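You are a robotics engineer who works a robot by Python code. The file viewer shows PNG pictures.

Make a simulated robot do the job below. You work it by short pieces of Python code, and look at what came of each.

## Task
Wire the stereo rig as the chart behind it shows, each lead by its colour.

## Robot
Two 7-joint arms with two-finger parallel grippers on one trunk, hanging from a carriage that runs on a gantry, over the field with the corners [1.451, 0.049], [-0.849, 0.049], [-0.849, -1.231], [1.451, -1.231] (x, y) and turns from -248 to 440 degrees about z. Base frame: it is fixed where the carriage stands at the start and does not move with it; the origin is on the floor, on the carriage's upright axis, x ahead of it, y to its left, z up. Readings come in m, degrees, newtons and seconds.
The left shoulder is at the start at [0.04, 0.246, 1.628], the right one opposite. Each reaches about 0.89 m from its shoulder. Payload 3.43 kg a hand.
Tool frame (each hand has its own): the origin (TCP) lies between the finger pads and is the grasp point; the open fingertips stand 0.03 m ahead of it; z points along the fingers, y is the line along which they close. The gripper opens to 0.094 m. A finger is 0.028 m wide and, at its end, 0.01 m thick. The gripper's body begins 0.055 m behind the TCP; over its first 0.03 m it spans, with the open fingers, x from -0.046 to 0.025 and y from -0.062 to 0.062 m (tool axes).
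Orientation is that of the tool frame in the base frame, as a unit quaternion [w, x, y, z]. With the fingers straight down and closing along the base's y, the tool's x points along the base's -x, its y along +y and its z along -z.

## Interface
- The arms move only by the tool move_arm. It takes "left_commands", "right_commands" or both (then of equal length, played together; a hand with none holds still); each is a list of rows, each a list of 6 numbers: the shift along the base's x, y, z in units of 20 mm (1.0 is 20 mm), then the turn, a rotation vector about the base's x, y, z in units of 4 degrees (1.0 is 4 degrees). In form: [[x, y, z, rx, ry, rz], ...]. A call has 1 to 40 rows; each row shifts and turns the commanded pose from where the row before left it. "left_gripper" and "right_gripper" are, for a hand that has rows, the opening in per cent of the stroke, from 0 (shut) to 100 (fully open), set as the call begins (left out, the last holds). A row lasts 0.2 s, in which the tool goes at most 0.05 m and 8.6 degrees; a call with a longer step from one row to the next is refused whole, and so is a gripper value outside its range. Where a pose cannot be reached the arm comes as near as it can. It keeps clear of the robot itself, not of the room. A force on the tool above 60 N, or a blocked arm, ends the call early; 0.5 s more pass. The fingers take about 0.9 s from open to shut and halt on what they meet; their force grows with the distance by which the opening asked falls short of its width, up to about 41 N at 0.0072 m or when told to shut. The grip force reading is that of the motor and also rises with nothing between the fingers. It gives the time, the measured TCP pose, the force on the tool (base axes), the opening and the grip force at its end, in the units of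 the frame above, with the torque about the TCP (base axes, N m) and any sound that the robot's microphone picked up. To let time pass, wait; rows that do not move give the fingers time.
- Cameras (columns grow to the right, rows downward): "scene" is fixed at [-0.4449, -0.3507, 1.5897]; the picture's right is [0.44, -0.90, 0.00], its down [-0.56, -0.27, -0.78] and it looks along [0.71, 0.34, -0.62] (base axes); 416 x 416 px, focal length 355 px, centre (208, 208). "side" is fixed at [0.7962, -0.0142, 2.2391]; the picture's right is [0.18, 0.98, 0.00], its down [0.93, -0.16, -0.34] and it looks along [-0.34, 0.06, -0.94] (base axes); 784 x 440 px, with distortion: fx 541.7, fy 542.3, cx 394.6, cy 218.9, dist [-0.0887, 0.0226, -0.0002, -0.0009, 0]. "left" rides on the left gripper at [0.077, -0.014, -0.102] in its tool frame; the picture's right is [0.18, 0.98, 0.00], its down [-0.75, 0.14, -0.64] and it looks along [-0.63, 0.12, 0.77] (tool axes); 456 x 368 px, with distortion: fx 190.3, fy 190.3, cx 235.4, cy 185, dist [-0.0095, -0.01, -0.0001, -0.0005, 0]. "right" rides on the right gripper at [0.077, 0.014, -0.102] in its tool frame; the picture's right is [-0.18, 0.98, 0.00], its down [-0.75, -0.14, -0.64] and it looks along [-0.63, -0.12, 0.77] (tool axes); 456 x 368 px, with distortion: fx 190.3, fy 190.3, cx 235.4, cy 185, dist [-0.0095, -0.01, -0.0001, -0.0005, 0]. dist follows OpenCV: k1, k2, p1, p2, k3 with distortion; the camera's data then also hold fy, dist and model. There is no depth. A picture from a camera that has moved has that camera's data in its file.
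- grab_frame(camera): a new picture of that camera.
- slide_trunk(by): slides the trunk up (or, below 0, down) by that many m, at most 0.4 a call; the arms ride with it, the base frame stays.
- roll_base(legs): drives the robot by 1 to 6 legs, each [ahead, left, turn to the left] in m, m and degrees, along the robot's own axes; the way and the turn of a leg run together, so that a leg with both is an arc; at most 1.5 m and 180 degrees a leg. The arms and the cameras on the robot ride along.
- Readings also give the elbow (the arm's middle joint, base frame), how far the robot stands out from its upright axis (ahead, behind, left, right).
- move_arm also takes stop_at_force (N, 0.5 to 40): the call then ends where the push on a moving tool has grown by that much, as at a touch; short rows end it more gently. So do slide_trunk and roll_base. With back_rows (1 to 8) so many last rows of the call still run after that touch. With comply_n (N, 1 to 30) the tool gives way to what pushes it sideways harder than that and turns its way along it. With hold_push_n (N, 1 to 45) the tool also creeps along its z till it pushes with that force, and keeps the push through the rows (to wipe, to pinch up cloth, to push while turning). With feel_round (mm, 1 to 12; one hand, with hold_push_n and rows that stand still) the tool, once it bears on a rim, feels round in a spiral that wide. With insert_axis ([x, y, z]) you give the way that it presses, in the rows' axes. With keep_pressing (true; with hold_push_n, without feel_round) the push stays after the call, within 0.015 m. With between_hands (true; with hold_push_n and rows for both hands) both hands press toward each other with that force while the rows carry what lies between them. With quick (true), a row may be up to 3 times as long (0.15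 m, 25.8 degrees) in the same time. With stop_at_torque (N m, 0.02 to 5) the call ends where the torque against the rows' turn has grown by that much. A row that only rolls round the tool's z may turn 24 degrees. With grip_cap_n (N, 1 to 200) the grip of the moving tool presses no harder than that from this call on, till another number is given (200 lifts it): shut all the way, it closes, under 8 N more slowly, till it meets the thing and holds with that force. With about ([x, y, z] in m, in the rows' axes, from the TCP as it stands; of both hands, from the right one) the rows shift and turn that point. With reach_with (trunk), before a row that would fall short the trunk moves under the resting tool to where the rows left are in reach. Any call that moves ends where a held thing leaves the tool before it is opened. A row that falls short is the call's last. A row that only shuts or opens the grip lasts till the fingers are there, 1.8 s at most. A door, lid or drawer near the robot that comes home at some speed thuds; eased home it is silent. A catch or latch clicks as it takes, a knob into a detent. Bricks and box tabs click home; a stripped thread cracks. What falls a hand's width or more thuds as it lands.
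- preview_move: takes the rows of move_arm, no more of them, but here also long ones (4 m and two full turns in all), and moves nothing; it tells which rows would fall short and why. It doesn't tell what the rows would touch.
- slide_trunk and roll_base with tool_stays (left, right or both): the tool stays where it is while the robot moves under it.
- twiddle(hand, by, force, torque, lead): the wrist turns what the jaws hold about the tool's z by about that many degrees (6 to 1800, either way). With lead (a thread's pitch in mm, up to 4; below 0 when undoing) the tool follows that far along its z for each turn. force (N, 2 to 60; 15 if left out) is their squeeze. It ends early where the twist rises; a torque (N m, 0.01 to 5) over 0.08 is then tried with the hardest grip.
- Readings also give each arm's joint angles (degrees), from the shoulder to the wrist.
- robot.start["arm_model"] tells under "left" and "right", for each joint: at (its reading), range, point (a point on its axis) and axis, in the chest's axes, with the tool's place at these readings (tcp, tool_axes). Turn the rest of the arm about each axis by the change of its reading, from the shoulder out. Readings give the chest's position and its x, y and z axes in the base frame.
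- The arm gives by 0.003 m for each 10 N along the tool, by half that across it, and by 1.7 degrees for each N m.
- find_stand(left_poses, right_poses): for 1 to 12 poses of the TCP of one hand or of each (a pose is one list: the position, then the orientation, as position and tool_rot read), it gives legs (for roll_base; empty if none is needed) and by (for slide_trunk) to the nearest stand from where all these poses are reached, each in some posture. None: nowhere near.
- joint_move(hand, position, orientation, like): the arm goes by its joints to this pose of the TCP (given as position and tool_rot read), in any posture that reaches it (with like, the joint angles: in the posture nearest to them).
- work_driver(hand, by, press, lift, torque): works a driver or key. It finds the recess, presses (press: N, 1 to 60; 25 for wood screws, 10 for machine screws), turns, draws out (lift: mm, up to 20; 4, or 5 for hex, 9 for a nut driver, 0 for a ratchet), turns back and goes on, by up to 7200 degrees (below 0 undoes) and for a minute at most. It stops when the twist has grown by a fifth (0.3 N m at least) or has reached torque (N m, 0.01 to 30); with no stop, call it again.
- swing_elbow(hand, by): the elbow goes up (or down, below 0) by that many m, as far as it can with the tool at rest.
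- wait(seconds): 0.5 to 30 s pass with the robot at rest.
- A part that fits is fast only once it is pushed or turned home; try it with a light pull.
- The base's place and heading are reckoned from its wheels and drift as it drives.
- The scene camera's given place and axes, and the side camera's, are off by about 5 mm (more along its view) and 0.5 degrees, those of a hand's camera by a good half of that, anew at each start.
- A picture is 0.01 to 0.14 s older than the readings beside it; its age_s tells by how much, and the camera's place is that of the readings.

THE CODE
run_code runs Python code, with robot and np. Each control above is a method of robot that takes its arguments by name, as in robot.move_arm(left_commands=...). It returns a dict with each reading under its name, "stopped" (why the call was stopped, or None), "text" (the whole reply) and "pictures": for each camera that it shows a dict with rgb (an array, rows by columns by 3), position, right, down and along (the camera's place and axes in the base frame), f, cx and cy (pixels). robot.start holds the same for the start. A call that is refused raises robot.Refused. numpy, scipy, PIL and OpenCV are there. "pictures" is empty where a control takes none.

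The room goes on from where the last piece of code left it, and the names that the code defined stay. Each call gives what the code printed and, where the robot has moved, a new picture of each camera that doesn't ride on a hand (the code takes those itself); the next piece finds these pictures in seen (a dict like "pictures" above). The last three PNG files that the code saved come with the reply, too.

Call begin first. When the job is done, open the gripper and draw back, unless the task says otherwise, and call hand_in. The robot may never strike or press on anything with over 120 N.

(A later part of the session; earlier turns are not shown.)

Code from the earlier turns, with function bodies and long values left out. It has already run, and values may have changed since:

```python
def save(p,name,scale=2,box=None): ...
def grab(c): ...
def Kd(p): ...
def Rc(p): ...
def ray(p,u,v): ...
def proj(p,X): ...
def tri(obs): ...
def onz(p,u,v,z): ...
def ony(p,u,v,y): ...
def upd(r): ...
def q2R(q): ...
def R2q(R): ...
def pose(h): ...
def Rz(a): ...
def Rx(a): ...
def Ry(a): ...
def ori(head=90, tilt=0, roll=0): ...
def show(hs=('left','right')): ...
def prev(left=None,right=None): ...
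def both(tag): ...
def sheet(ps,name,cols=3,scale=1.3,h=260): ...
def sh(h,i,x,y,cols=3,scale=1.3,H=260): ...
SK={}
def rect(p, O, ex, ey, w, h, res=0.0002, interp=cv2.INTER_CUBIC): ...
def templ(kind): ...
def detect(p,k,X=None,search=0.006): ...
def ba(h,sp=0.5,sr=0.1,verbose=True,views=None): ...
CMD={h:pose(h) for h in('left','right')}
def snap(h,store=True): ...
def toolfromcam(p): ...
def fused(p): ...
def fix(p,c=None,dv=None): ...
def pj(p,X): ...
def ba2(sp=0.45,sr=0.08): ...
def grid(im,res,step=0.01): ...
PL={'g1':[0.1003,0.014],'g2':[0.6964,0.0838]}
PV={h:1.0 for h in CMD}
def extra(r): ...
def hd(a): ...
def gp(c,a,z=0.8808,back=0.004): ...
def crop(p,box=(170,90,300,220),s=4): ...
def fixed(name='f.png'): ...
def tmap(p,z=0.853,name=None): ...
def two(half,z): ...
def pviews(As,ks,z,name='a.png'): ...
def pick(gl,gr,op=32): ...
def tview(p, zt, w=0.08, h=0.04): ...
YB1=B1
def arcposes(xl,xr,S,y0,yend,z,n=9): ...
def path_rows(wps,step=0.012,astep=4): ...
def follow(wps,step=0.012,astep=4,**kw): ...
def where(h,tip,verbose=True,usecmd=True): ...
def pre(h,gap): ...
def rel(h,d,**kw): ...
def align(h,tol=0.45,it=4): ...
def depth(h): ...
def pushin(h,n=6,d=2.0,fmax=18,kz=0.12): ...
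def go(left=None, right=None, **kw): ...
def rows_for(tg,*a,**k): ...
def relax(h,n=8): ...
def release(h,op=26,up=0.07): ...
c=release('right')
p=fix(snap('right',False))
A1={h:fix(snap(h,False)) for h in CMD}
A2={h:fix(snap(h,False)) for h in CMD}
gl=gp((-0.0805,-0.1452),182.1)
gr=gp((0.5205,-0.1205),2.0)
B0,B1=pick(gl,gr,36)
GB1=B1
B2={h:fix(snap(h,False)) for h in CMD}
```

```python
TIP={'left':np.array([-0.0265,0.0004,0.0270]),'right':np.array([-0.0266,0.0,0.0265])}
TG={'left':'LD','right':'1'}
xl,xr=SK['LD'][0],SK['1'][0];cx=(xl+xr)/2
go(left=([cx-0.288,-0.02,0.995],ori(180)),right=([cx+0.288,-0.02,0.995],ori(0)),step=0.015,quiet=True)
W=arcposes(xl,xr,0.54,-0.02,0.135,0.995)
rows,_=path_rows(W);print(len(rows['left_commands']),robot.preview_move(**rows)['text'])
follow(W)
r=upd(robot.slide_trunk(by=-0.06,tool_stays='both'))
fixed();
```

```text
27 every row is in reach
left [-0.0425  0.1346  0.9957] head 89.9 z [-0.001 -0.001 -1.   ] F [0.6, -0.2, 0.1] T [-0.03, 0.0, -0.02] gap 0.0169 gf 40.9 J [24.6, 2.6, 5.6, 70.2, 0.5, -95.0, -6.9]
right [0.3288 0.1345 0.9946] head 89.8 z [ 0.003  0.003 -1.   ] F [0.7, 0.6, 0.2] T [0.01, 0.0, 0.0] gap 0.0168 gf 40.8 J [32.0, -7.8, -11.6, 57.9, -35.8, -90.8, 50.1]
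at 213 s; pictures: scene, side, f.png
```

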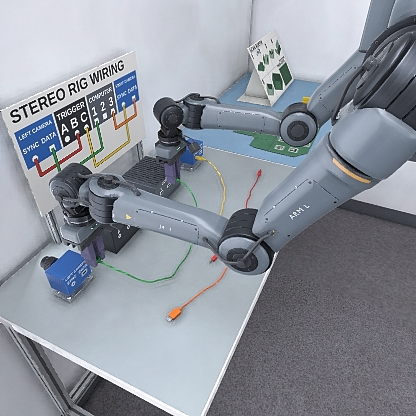

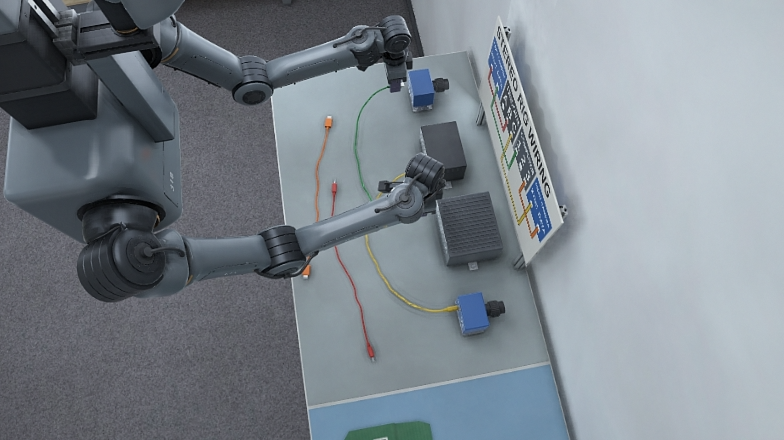

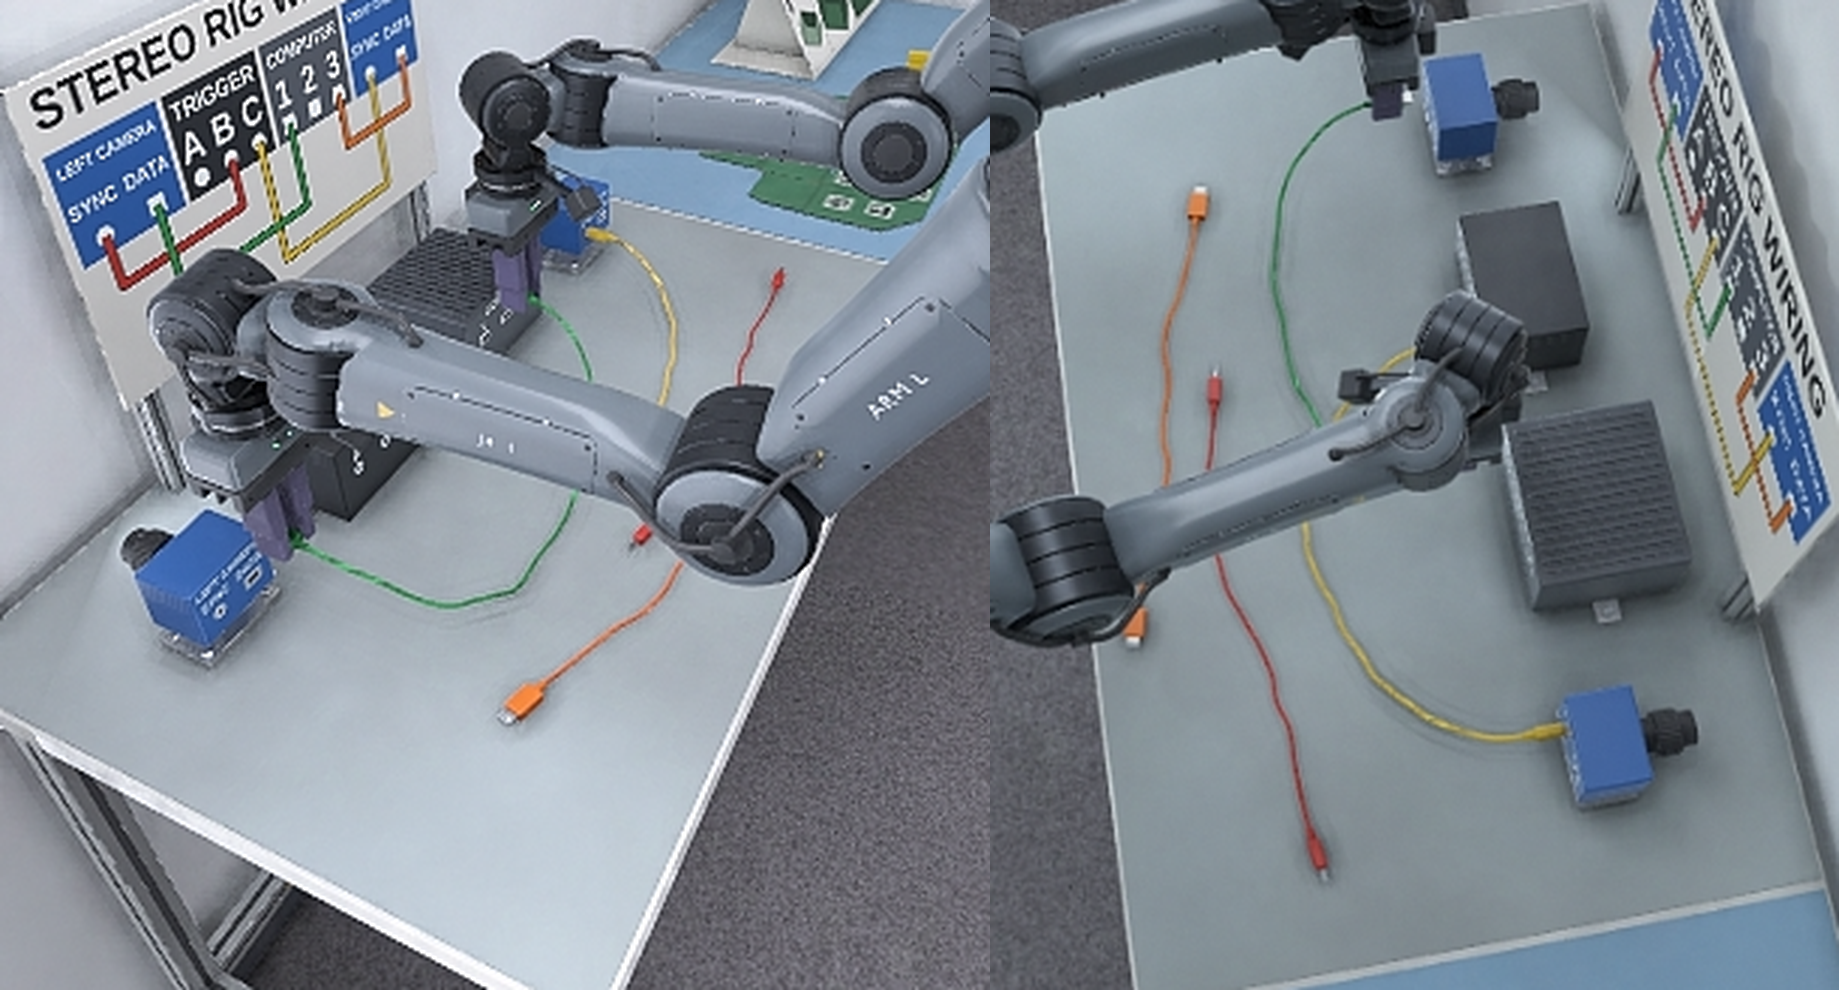

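```python
for h in CMD: PV[h]=max(PV[h],0.4)
go(left=pre('left',0.018),right=pre('right',0.018),step=0.008,still=3,quiet=True)
for h in CMD: X,_=where(h,TIP[h]);print('   off',(X-SK[TG[h]])*1e3)
go(left=pre('left',0.005),right=pre('right',0.005),step=0.004,still=3)
C={}
for h in CMD: X,C[h]=where(h,TIP[h]);print('   off',(X-SK[TG[h]])*1e3)
save(np.vstack([np.hstack([tview(B[h],0.0243) for B in(GB1,C)]) for h in CMD]),'a.png',2)
```

```text
left [('A', 0.98)] dv [ 0.2   0.1   0.31  0.01 -0.02  0.  ] tip [-0.0432  0.1685  0.9008] tip by cmd [-0.0441  0.1688  0.9   ] axis [0.     1.     0.0003] side [-1.      0.     -0.0003]
   off [  1.4213 -18.496    1.0765]
right [('3', 0.96)] dv [ 0.5  -0.39  0.05 -0.   -0.01 -0.02] tip [0.3289 0.1689 0.9005] tip by cmd [0.3291 0.1694 0.9002] axis [0.0041 1.     0.0018] side [-1.      0.0041 -0.0011]
   off [ -0.7348 -17.9885   0.7549]
  > left_mean force: [0.29, -0.05, -0.01]
  > right_mean force: [0.23, 0.08, -0.21]
left [-0.0432  0.1561  0.9262] head 90.0 z [-0.001  0.001 -1.   ] F [-0.3, -0.9, -0.4] T [0.0, 0.03, -0.02] gap 0.0168 gf 41.1 J [29.1, 2.9, 5.3, 59.5, 0.8, -88.8, -7.0]
right [0.3286 0.1548 0.9271] head 89.8 z [ 0.003  0.003 -1.   ] F [-0.7, 0.7, -0.6] T [0.02, 0.0, 0.01] gap 0.0168 gf 41.1 J [37.5, -6.9, -15.4, 45.7, -30.8, -82.4, 47.4]
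left [('A', 0.98)] dv [ 0.47 -0.33  0.2  -0.   -0.02 -0.02] tip [-0.0434  0.1818  0.9003] tip by cmd [-0.0444  0.1821  0.8996] axis [0.0004 1.     0.0004] side [-1.      0.0004 -0.0001]
   off [ 1.1875 -5.1788  0.5788]
right [('3', 0.96)] dv [-0.26 -0.22 -0.39 -0.01  0.02 -0.  ] tip [0.3286 0.1813 0.9   ] tip by cmd [0.3294 0.1818 0.8999] axis [0.0038 1.     0.0018] side [-1.      0.0038 -0.0011]
   off [-1.0411 -5.5669  0.3055]
at 217 s; pictures: scene, side, a.png
```

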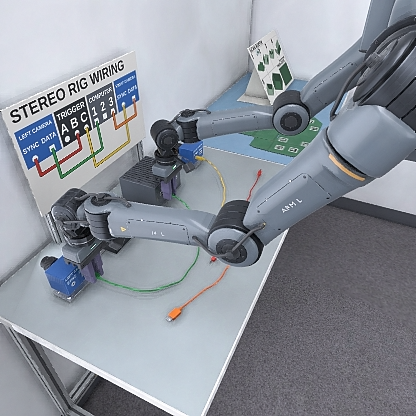

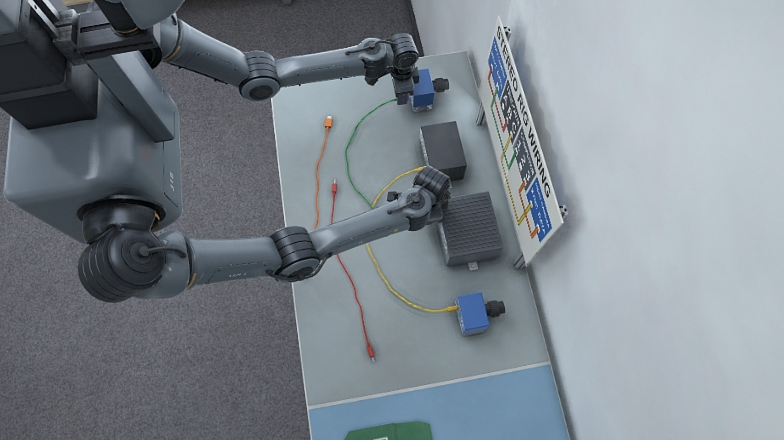

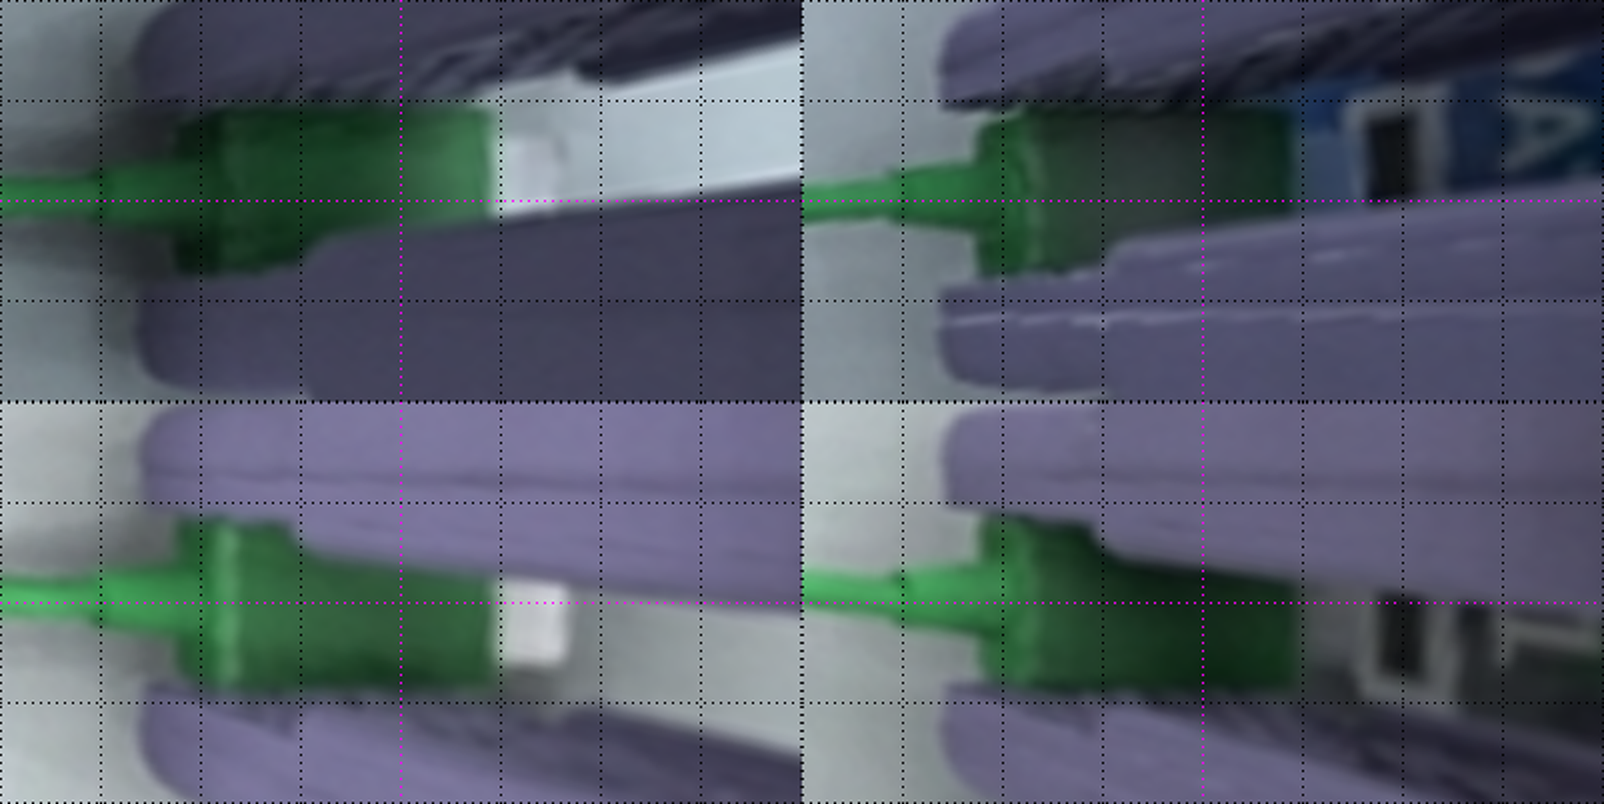

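```python
align('left')
r=rel('left',[0,9,0],step=0.001,stop_at_force=5,free=False)
r=upd(robot.wait(seconds=0.5));extra(r)
e,c=depth('left');print(e)
def bright(im,g=0.6): return (255*(im/255.)**g).astype('u1')
save(bright(np.hstack([tview(C['left'],0.0243),tview(c,0.0243)])),'a.png',2)
```

```text
left off [ 1.19 -5.18  0.58]
   left off [-0.08 -4.64  0.53]
   left off [ 0.07 -4.57 -0.7 ]
   left off [-0.32 -4.82 -0.3 ]
STOPPED stopped in row 6 (left hand): the force on the tool changed by as much as was asked; the commanded pose now lies on the row's line, as far along as the tool got
left [-0.044   0.1597  0.9266] head 90.0 z [-0.001  0.001 -1.   ] F [0.4, 0.1, 1.2] T [0.04, 0.0, -0.03] gap 0.0168 gf 41.2 J [30.1, 3.0, 5.4, 57.9, 0.8, -88.1, -7.0]
  > left_mean force: [-0.09, -0.52, 1.47]
  > right_mean force: [-0.09, 0.26, -0.08]
[-0.2228 -0.6586 -0.3244]
at 222 s; pictures: scene, side, a.png
```

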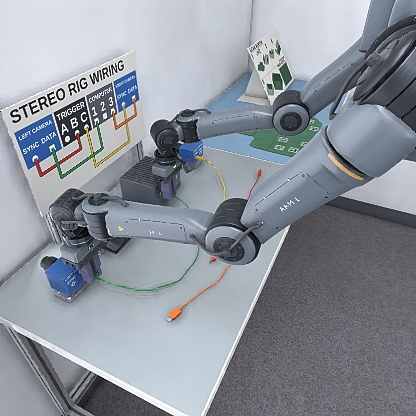

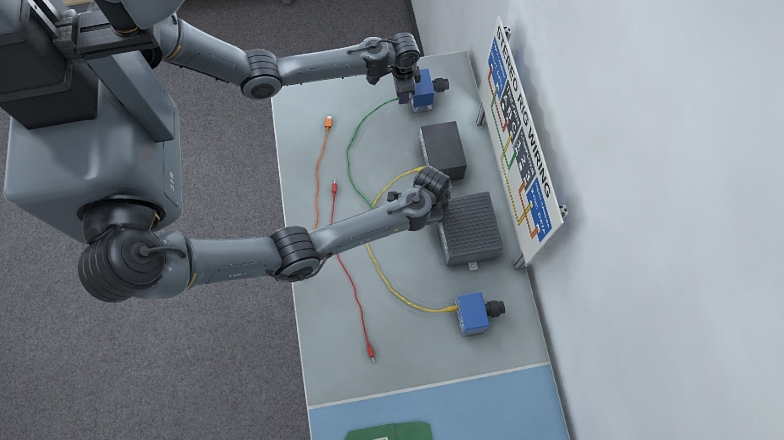

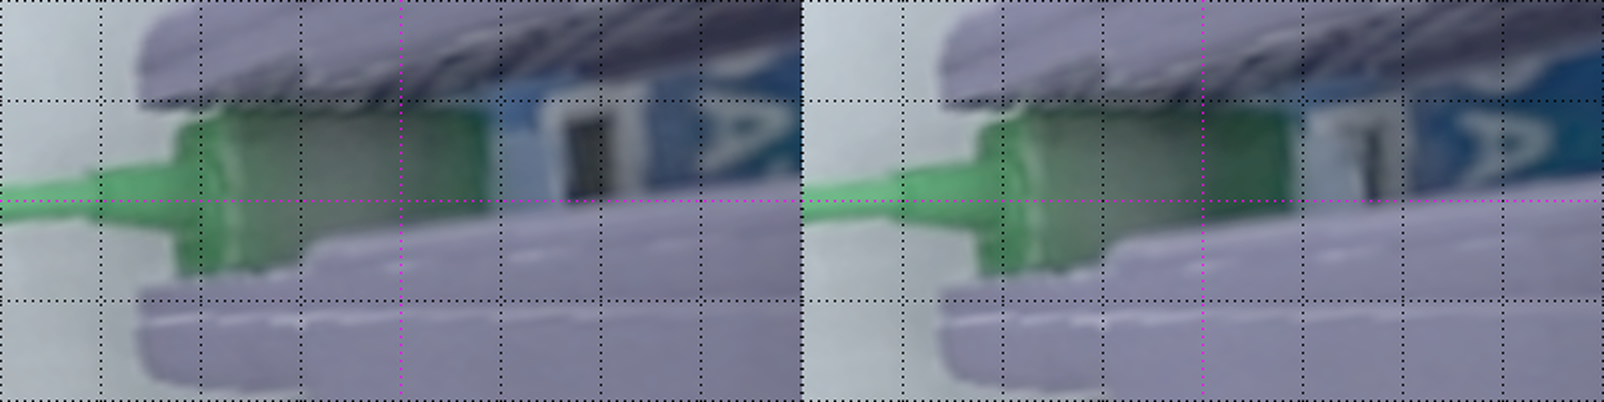

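```python
rel('left',[0,-3,0.7],step=0.002,still=3,free=False,quiet=True)
e,c0=depth('left');print(e)
r=rel('left',[0,8,0],step=0.001,stop_at_force=5,free=False)
r=upd(robot.wait(seconds=0.5));extra(r)
e,c=depth('left');print(e)
save(bright(np.hstack([tview(c0,0.0243),tview(c,0.0243)])),'a.png',2)
```

```text
[-0.7547 -2.8698  1.4155]
STOPPED stopped in row 9 (left hand): the force on the tool changed by as much as was asked; the commanded pose now lies on the row's line, as far along as the tool got
left [-0.0458  0.1618  0.9273] head 89.8 z [ 0.003 -0.006 -1.   ] F [0.4, -2.7, -0.1] T [-0.05, -0.04, -0.02] gap 0.0168 gf 40.7 J [31.1, 3.1, 5.4, 56.3, 0.6, -88.0, -7.2]
  > left_mean force: [0.98, -2.85, 0.28]
  > right_mean force: [-0.32, -0.06, -0.61]
[-1.2316  1.3278  0.2538]
at 226 s; pictures: scene, side, a.png
```

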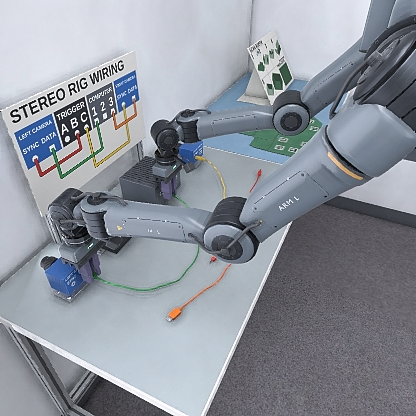

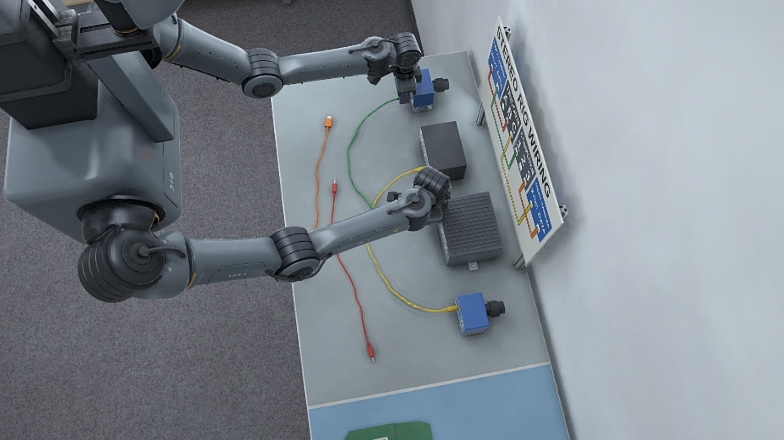

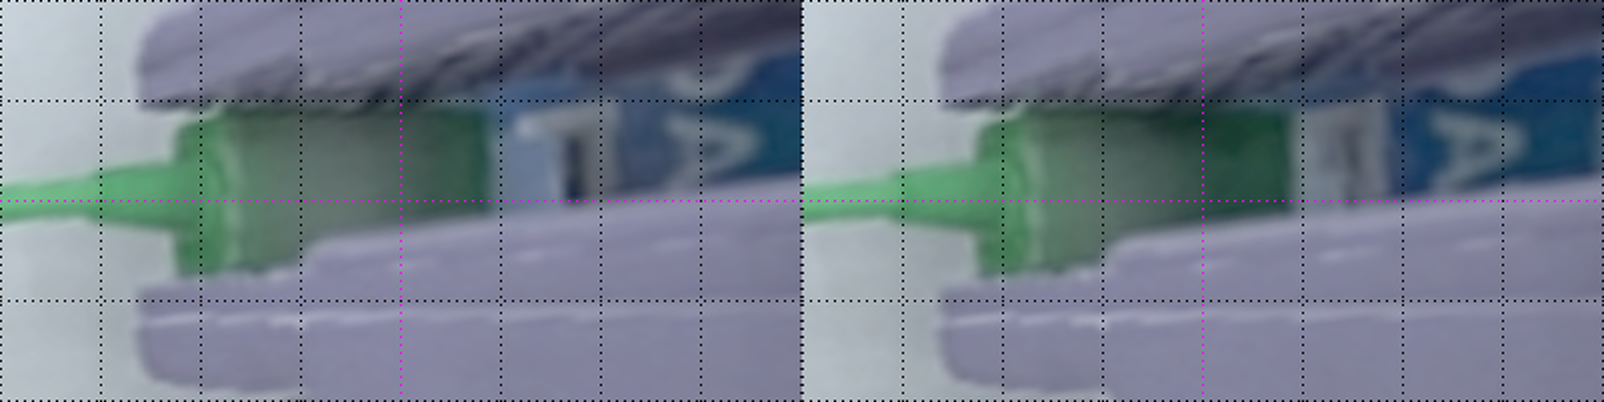

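```python
rel('left',[0.5,0,0],still=3,free=False,quiet=True)
c=pushin('left',12,1.5,15)
save(bright(np.hstack([tview(c0,0.0243),tview(c,0.0243)])),'a.png',2)
```

```text
0 off [-1.4  1.2  0.4] cmd [-0.0444  0.1633  0.9267] F [0.48, -4.34, -0.52] T [-0.14, -0.01, 0.02] []
1 off [-0.6  2.4 -0.1] cmd [-0.0444  0.1648  0.9267] F [0.57, -6.84, 2.41] T [-0.1, 0.01, -0.02] []
2 off [-0.7  2.9  0. ] cmd [-0.0444  0.1663  0.927 ] F [0.23, -8.87, 1.8] T [-0.19, -0.01, 0.01] []
3 off [-0.4  3.3 -0.2] cmd [-0.0444  0.1678  0.9272] F [-0.63, -9.47, 2.35] T [-0.2, 0.0, 0.02] []
4 off [ 0.2  6.3 -0.8] cmd [-0.0444  0.1693  0.9275] F [0.09, -8.55, 1.67] T [-0.19, -0.01, 0.02] []
5 off [-0.7  7.7  0. ] cmd [-0.0444  0.1708  0.9277] F [0.3, -9.52, 1.35] T [-0.24, 0.0, 0.0] ['heard: snap']
6 off [-1.1  7.8  0.5] cmd [-0.0444  0.1723  0.9277] F [1.54, -11.58, 3.32] T [-0.26, -0.03, -0.05] []
7 off [-1.2  7.5  0.3] cmd [-0.0442  0.1738  0.9281] F [1.62, -16.59, 6.56] T [-0.28, -0.06, -0.07] []
at 236 s; pictures: scene, side, a.png
```

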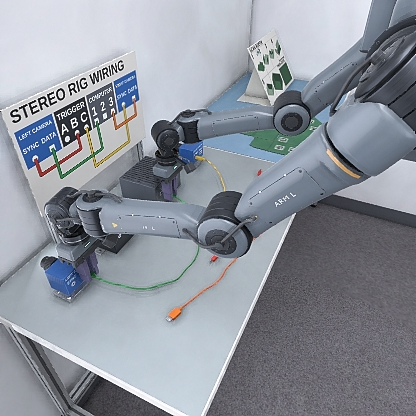

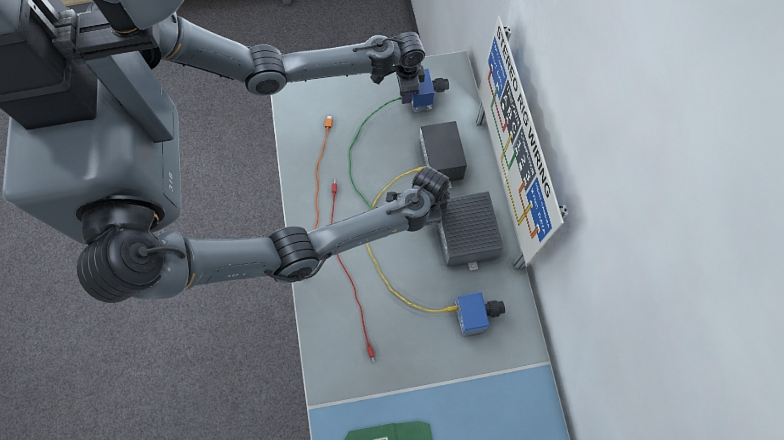

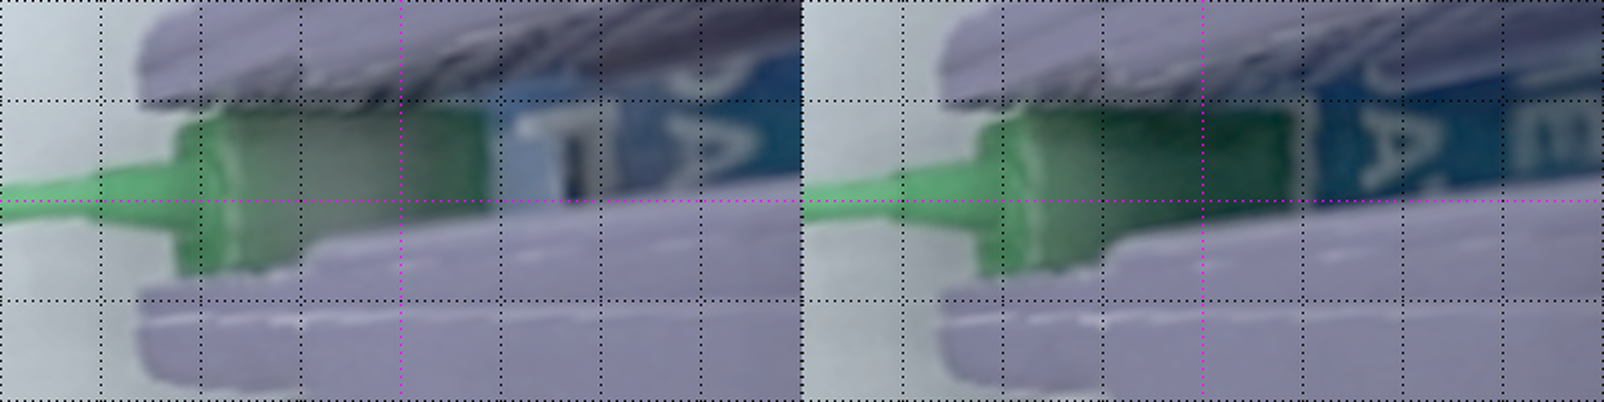

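```python
c=pushin('left',1,1.2,19)
rel('left',[0,-6.5,-1.6],step=0.002,still=3,free=False)
c=release('left',op=33)
p=fix(snap('left',False))
save(bright(np.hstack([crop(c,(150,70,310,230)),crop(p,(150,70,310,230))]),0.8),'a.png',1.2)
```

```text
0 off [-1.   7.8 -0. ] cmd [-0.044   0.175   0.9287] F [0.27, -15.99, 4.32] T [-0.27, 0.02, -0.04] []
  > left_mean force: [-0.65, -6.44, 1.37]
  > right_mean force: [-0.31, -0.04, -0.23]
left [-0.0462  0.1681  0.9271] head 90.3 z [ 0.    -0.006 -1.   ] F [-0.9, -6.5, 0.8] T [-0.13, 0.01, -0.06] gap 0.0168 gf 40.7 J [32.6, 3.2, 4.8, 54.0, 1.0, -87.0, -6.6]
  relax [-0.0441  0.1664  0.9273] [-1.75, 0.04, -3.17] []
  relax [-0.0444  0.1664  0.9269] [-2.38, 0.27, -3.34] []
  relax [-0.0448  0.1665  0.9265] [-0.52, 0.01, -0.74] []
  > left_mean force: [-0.12, -0.05, -0.04]
  > right_mean force: [-0.07, -0.04, -0.2]
left [-0.0462  0.1679  0.927 ] head 90.3 z [-0.003 -0.    -1.   ] F [0.0, 0.0, -0.4] T [0.02, -0.02, 0.0] gap 0.0306 gf 0.1 J [32.1, 3.2, 5.0, 54.7, 0.9, -86.9, -6.7]
after opening [-1.268   7.5341  0.6643]
  > left_mean force: [-0.44, -0.05, 0.52]
  > right_mean force: [-0.05, -0.12, -0.32]
left [-0.0425  0.142   0.9962] head 90.3 z [-0.003 -0.    -1.   ] F [0.3, 0.6, 0.5] T [0.0, -0.04, 0.0] gap 0.0306 gf 0.0 J [26.4, 2.9, 5.2, 74.5, 1.0, -101.0, -6.7]
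at 246 s; pictures: scene, side, a.png
```

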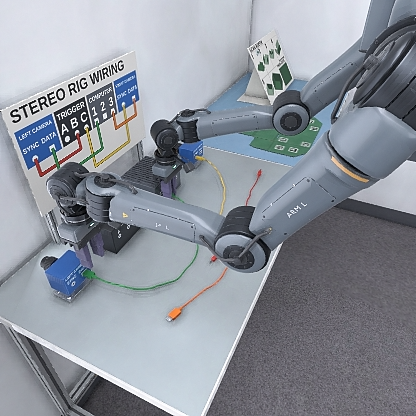

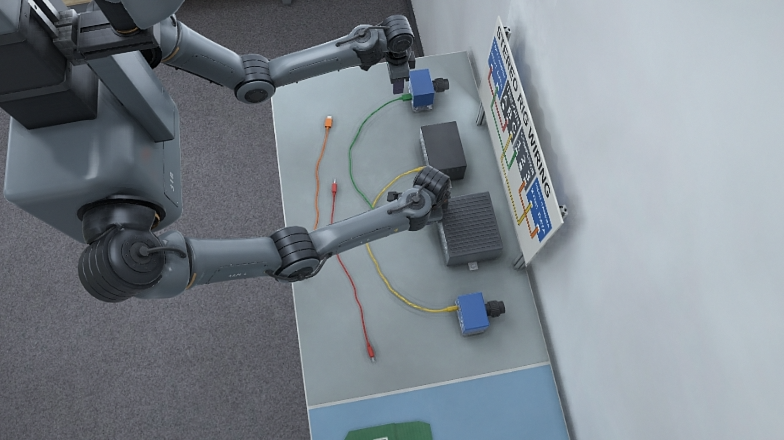

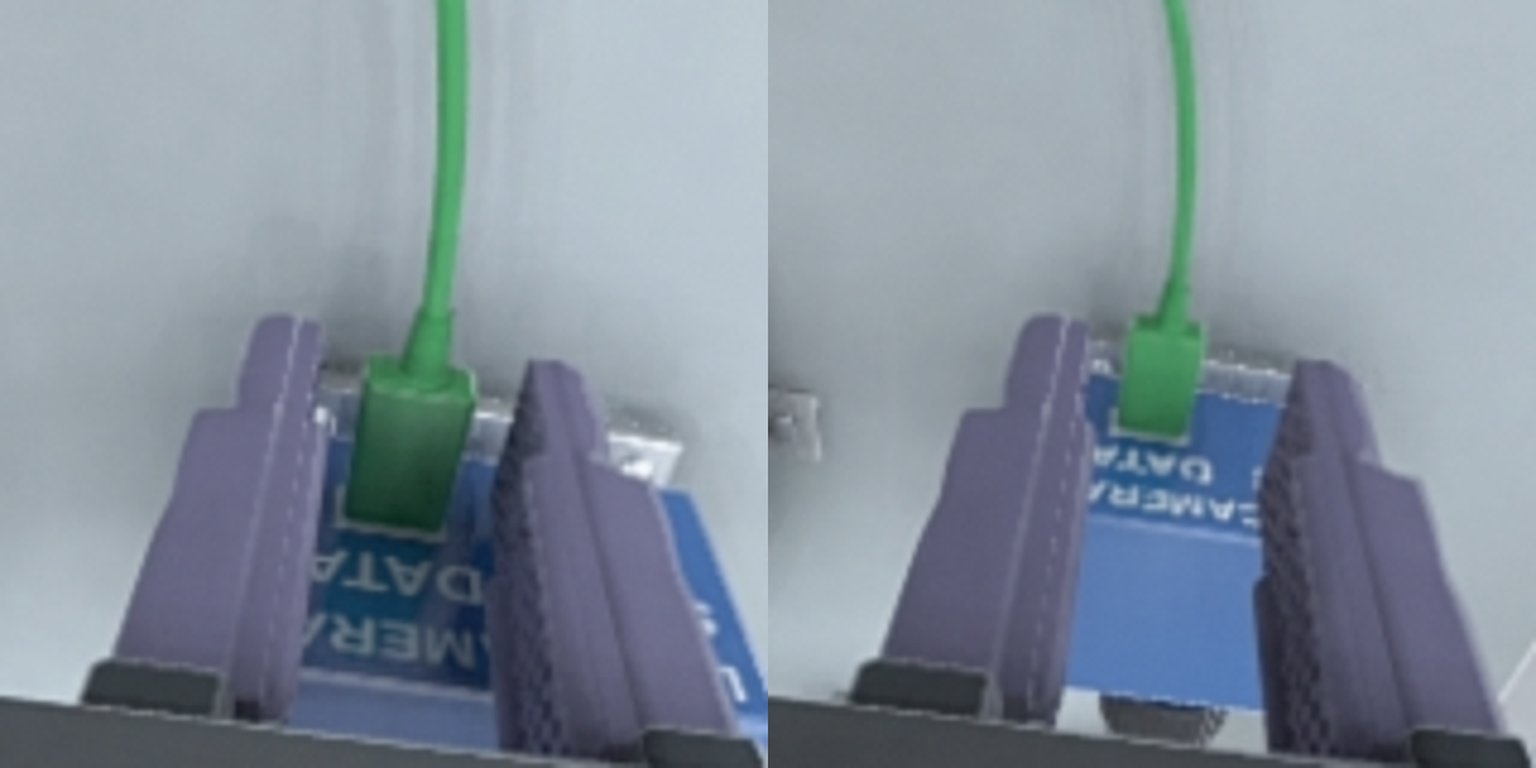

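```python
def align(h,tol=0.4,it=5,bias=(0,0,0.4)):
    for i in range(it):
        X,c=where(h,TIP[h],False);e=(X-SK[TG[h]])*1e3;print('  ',h,'off',e.round(2));e=e-bias
        if np.hypot(e[0],e[2])<tol or i==it-1: return c
        rel(h,[-e[0]*0.7,0,-e[2]*0.6],still=3,quiet=True,free=False)
def enter(h,d=9):
    r=rel(h,[0,d,0],step=0.001,stop_at_force=5,free=False,quiet=True)
    r=upd(robot.wait(seconds=0.5));extra(r)
    e,c=depth(h);print('depth',e);return e,c
c0=align('right')
e,c=enter('right')
save(bright(np.hstack([tview(c0,0.0243),tview(c,0.0243)])),'a.png',2)
```

```text
right off [-0.77 -5.45  0.14]
   right off [-0.37 -5.41  0.62]
   right off [-0.31 -5.38  0.58]
  > left_mean force: [0.07, -0.59, -0.26]
  > right_mean force: [0.04, -2.42, -4.46]
depth [-0.3586  1.0809 -0.8022]
at 251 s; pictures: scene, side, a.png
```

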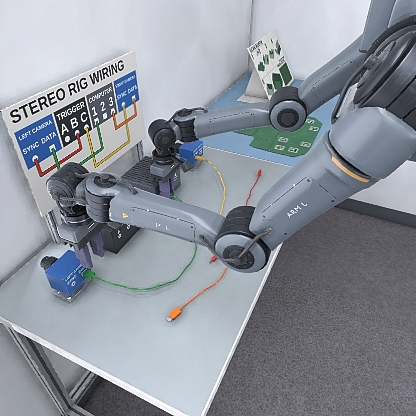

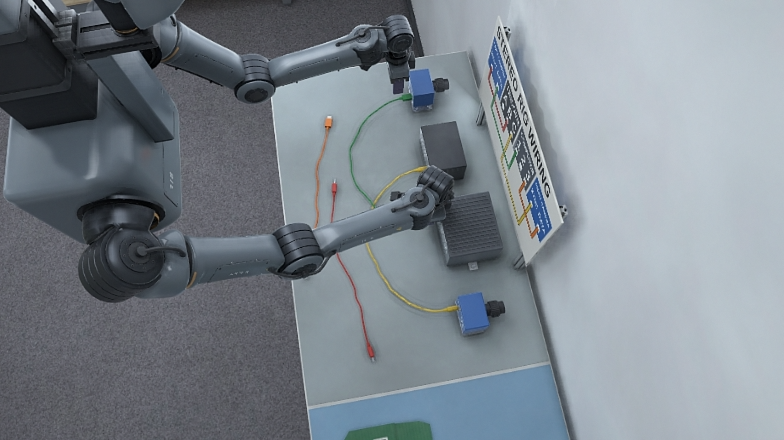

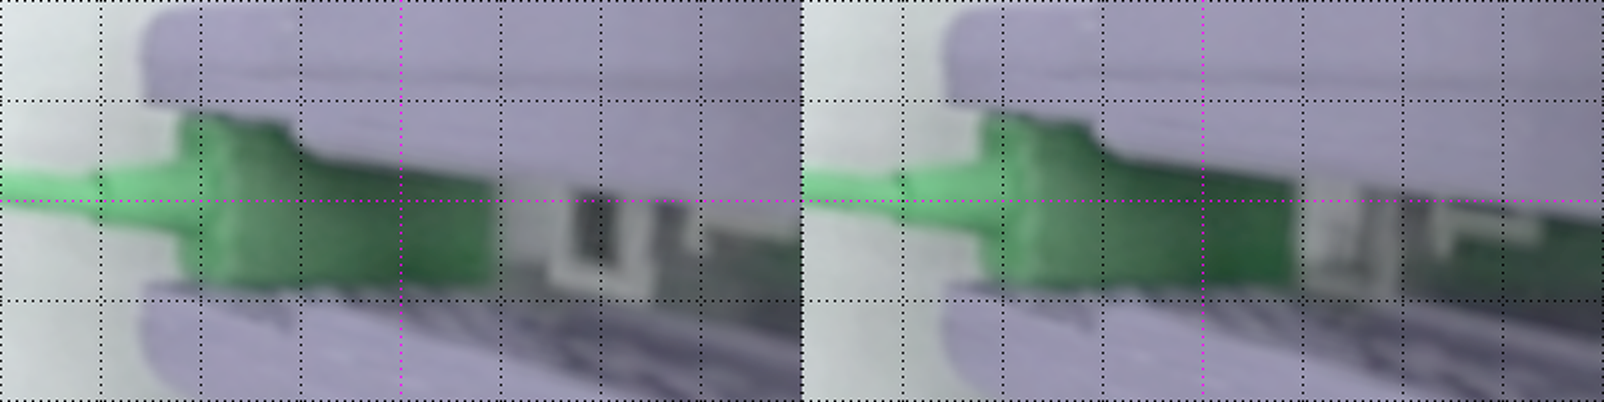

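```python
c=pushin('right',12,1.5,16)
save(bright(np.hstack([tview(c0,0.0243),tview(c,0.0243)])),'a.png',2)
```

```text
0 off [-0.6  2.1 -0.6] cmd [0.3302 0.1657 0.9259] F [1.02, -4.63, -1.85] T [-0.17, -0.01, -0.02] []
1 off [-0.5  3.2 -0.4] cmd [0.3302 0.1672 0.9257] F [0.87, -7.4, 0.37] T [-0.17, -0.01, 0.0] []
2 off [-0.1  4.2 -1. ] cmd [0.3302 0.1687 0.9257] F [1.75, -9.96, 3.24] T [-0.2, -0.06, -0.02] []
3 off [-0.   4.9 -1.2] cmd [0.3304 0.1702 0.9261] F [1.66, -12.27, 2.35] T [-0.22, -0.01, -0.05] []
4 off [-0.4  7.2 -0.7] cmd [0.3306 0.1717 0.9264] F [0.15, -6.98, -0.19] T [-0.18, -0.01, -0.01] ['heard: snap']
5 off [-0.3  7.5 -0.8] cmd [0.3306 0.1732 0.9264] F [0.37, -8.65, 0.1] T [-0.2, -0.01, -0.02] []
6 off [-0.5  8.3 -0.4] cmd [0.3306 0.1747 0.9264] F [0.31, -13.86, 3.45] T [-0.23, 0.0, 0.0] []
7 off [-0.5  8.5 -0.4] cmd [0.3306 0.1762 0.9268] F [0.58, -17.77, 3.78] T [-0.32, 0.01, -0.01] []
at 260 s; pictures: scene, side, a.png
```

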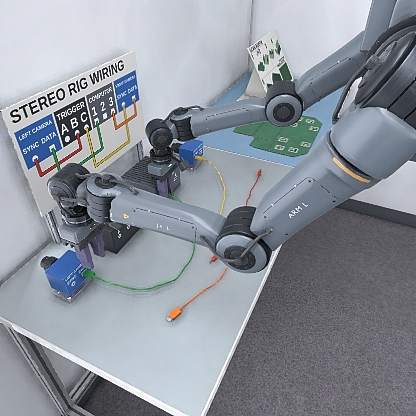

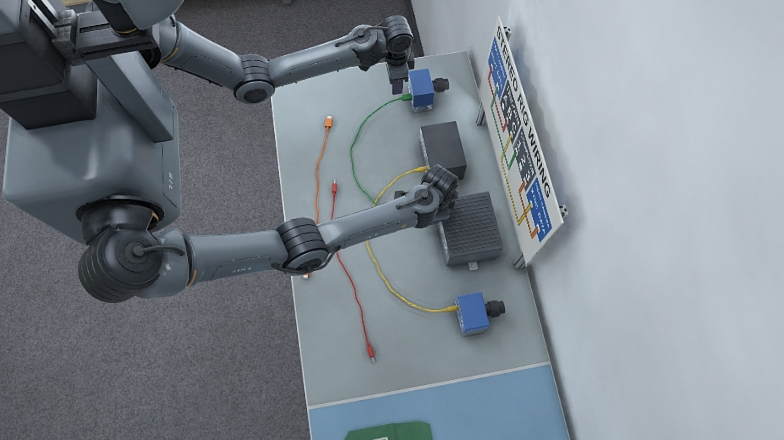

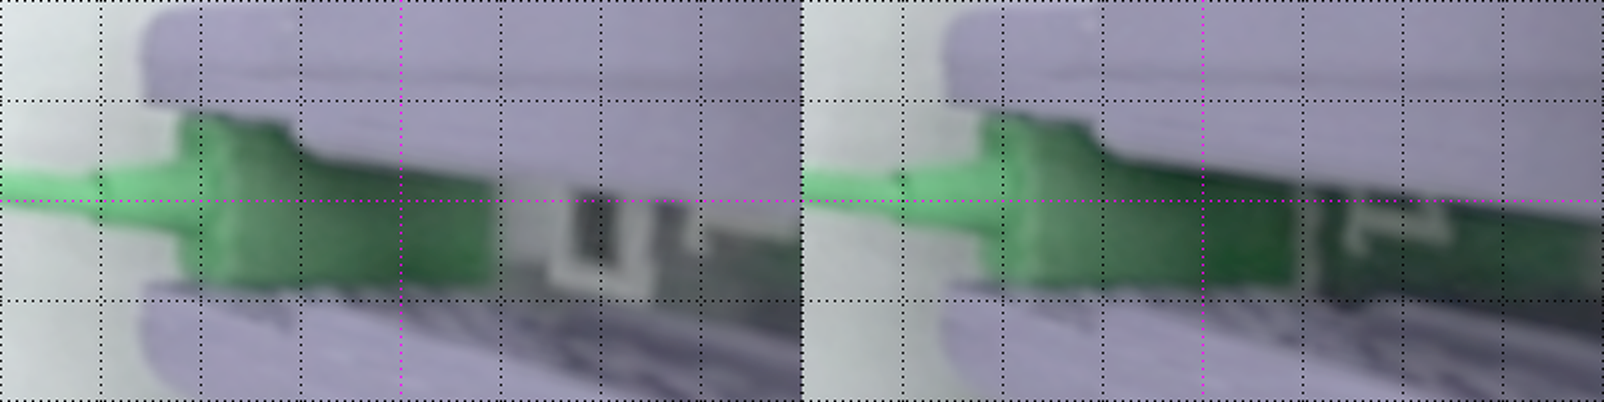

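```python
rel('right',[0,-7.0,-1.2],step=0.002,still=3,free=False,quiet=True)
c=release('right',op=33)
p=fix(snap('right',False))
save(bright(np.hstack([crop(c,(150,70,310,230)),crop(p,(150,70,310,230))]),0.8),'b.png',1.0)
r=upd(robot.slide_trunk(by=0.06,tool_stays='both'))
for h in CMD: PV[h]=max(PV[h],0.4)
go(left=([0.05,0.03,0.995],ori(130)),right=([0.52,0.04,0.995],ori(45)),left_gripper=36,right_gripper=36,quiet=True)
go(left=([0.145,-0.067,0.96],ori(168)),right=([0.67,-0.045,0.96],ori(5)),still=2)
A1={h:fix(snap(h,False)) for h in CMD}
go(left=([0.182,-0.074,0.915],None),right=([0.635,-0.047,0.915],None),step=0.01,still=2)
A2={h:fix(snap(h,False)) for h in CMD}
PL.update(r1=[0.180,-0.073],r2=[0.639,-0.046])
pviews((A1,A2),('r1','r2'),0.856)
```

```text
relax [0.3303 0.1693 0.925 ] [-2.41, 0.65, -4.06] []
  relax [0.33   0.1695 0.9245] [-1.24, -3.68, 0.78] []
  relax [0.3298 0.1683 0.9246] [-0.94, -0.21, -0.34] []
  > left_mean force: [0.13, 0.19, 0.19]
  > right_mean force: [0.02, 0.13, 0.16]
right [0.329  0.1695 0.9268] head 89.7 z [ 0.003  0.003 -1.   ] F [0.7, 0.3, -0.6] T [0.0, -0.02, 0.01] gap 0.0307 gf 0.2 J [41.4, -7.4, -15.9, 39.1, -28.5, -79.4, 45.2]
after opening [-0.3943  8.6352 -0.6466]
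  > left_mean force: [0.32, 0.22, 0.14]
  > right_mean force: [0.6, 0.0, 0.44]
right [0.327  0.145  0.9936] head 89.7 z [ 0.     0.003 -1.   ] F [-0.6, -1.3, 0.3] T [0.04, 0.0, 0.02] gap 0.0307 gf 0.0 J [33.3, -10.2, -7.7, 61.5, -35.7, -97.2, 47.9]
  > left_mean force: [0.28, -0.35, -0.06]
  > right_mean force: [0.23, -0.29, 0.14]
left [ 0.1482 -0.0675  0.9597] head 167.9 z [ 0. -0. -1.] F [0.3, -1.0, 0.7] T [0.0, -0.01, -0.01] gap 0.0339 gf 0.1 J [-1.4, 6.0, -35.2, 98.3, 46.8, -95.5, 66.6]
right [ 0.671  -0.0437  0.9612] head 5.2 z [-0.002 -0.004 -1.   ] F [-0.4, -0.8, 0.5] T [-0.01, 0.03, 0.01] gap 0.0335 gf 0.0 J [-0.5, -1.4, 28.3, 95.4, -12.8, -94.6, 69.5]
  > left_mean force: [0.06, -0.04, -0.2]
  > right_mean force: [-0.27, -0.27, -0.07]
left [ 0.1808 -0.077   0.9147] head 167.9 z [-0.002  0.    -1.   ] F [0.7, -0.2, -0.2] T [-0.03, -0.02, 0.0] gap 0.0339 gf 0.0 J [-3.2, -1.8, -33.0, 88.4, 46.2, -85.4, 64.6]
right [ 0.6339 -0.0461  0.9136] head 5.2 z [-0.002 -0.004 -1.   ] F [-0.1, -0.2, 0.1] T [-0.02, -0.01, -0.03] gap 0.0335 gf 0.0 J [-3.1, -0.5, 21.2, 89.5, -10.0, -86.6, 73.8]
at 277 s; pictures: scene, side, b.png, a.png
```

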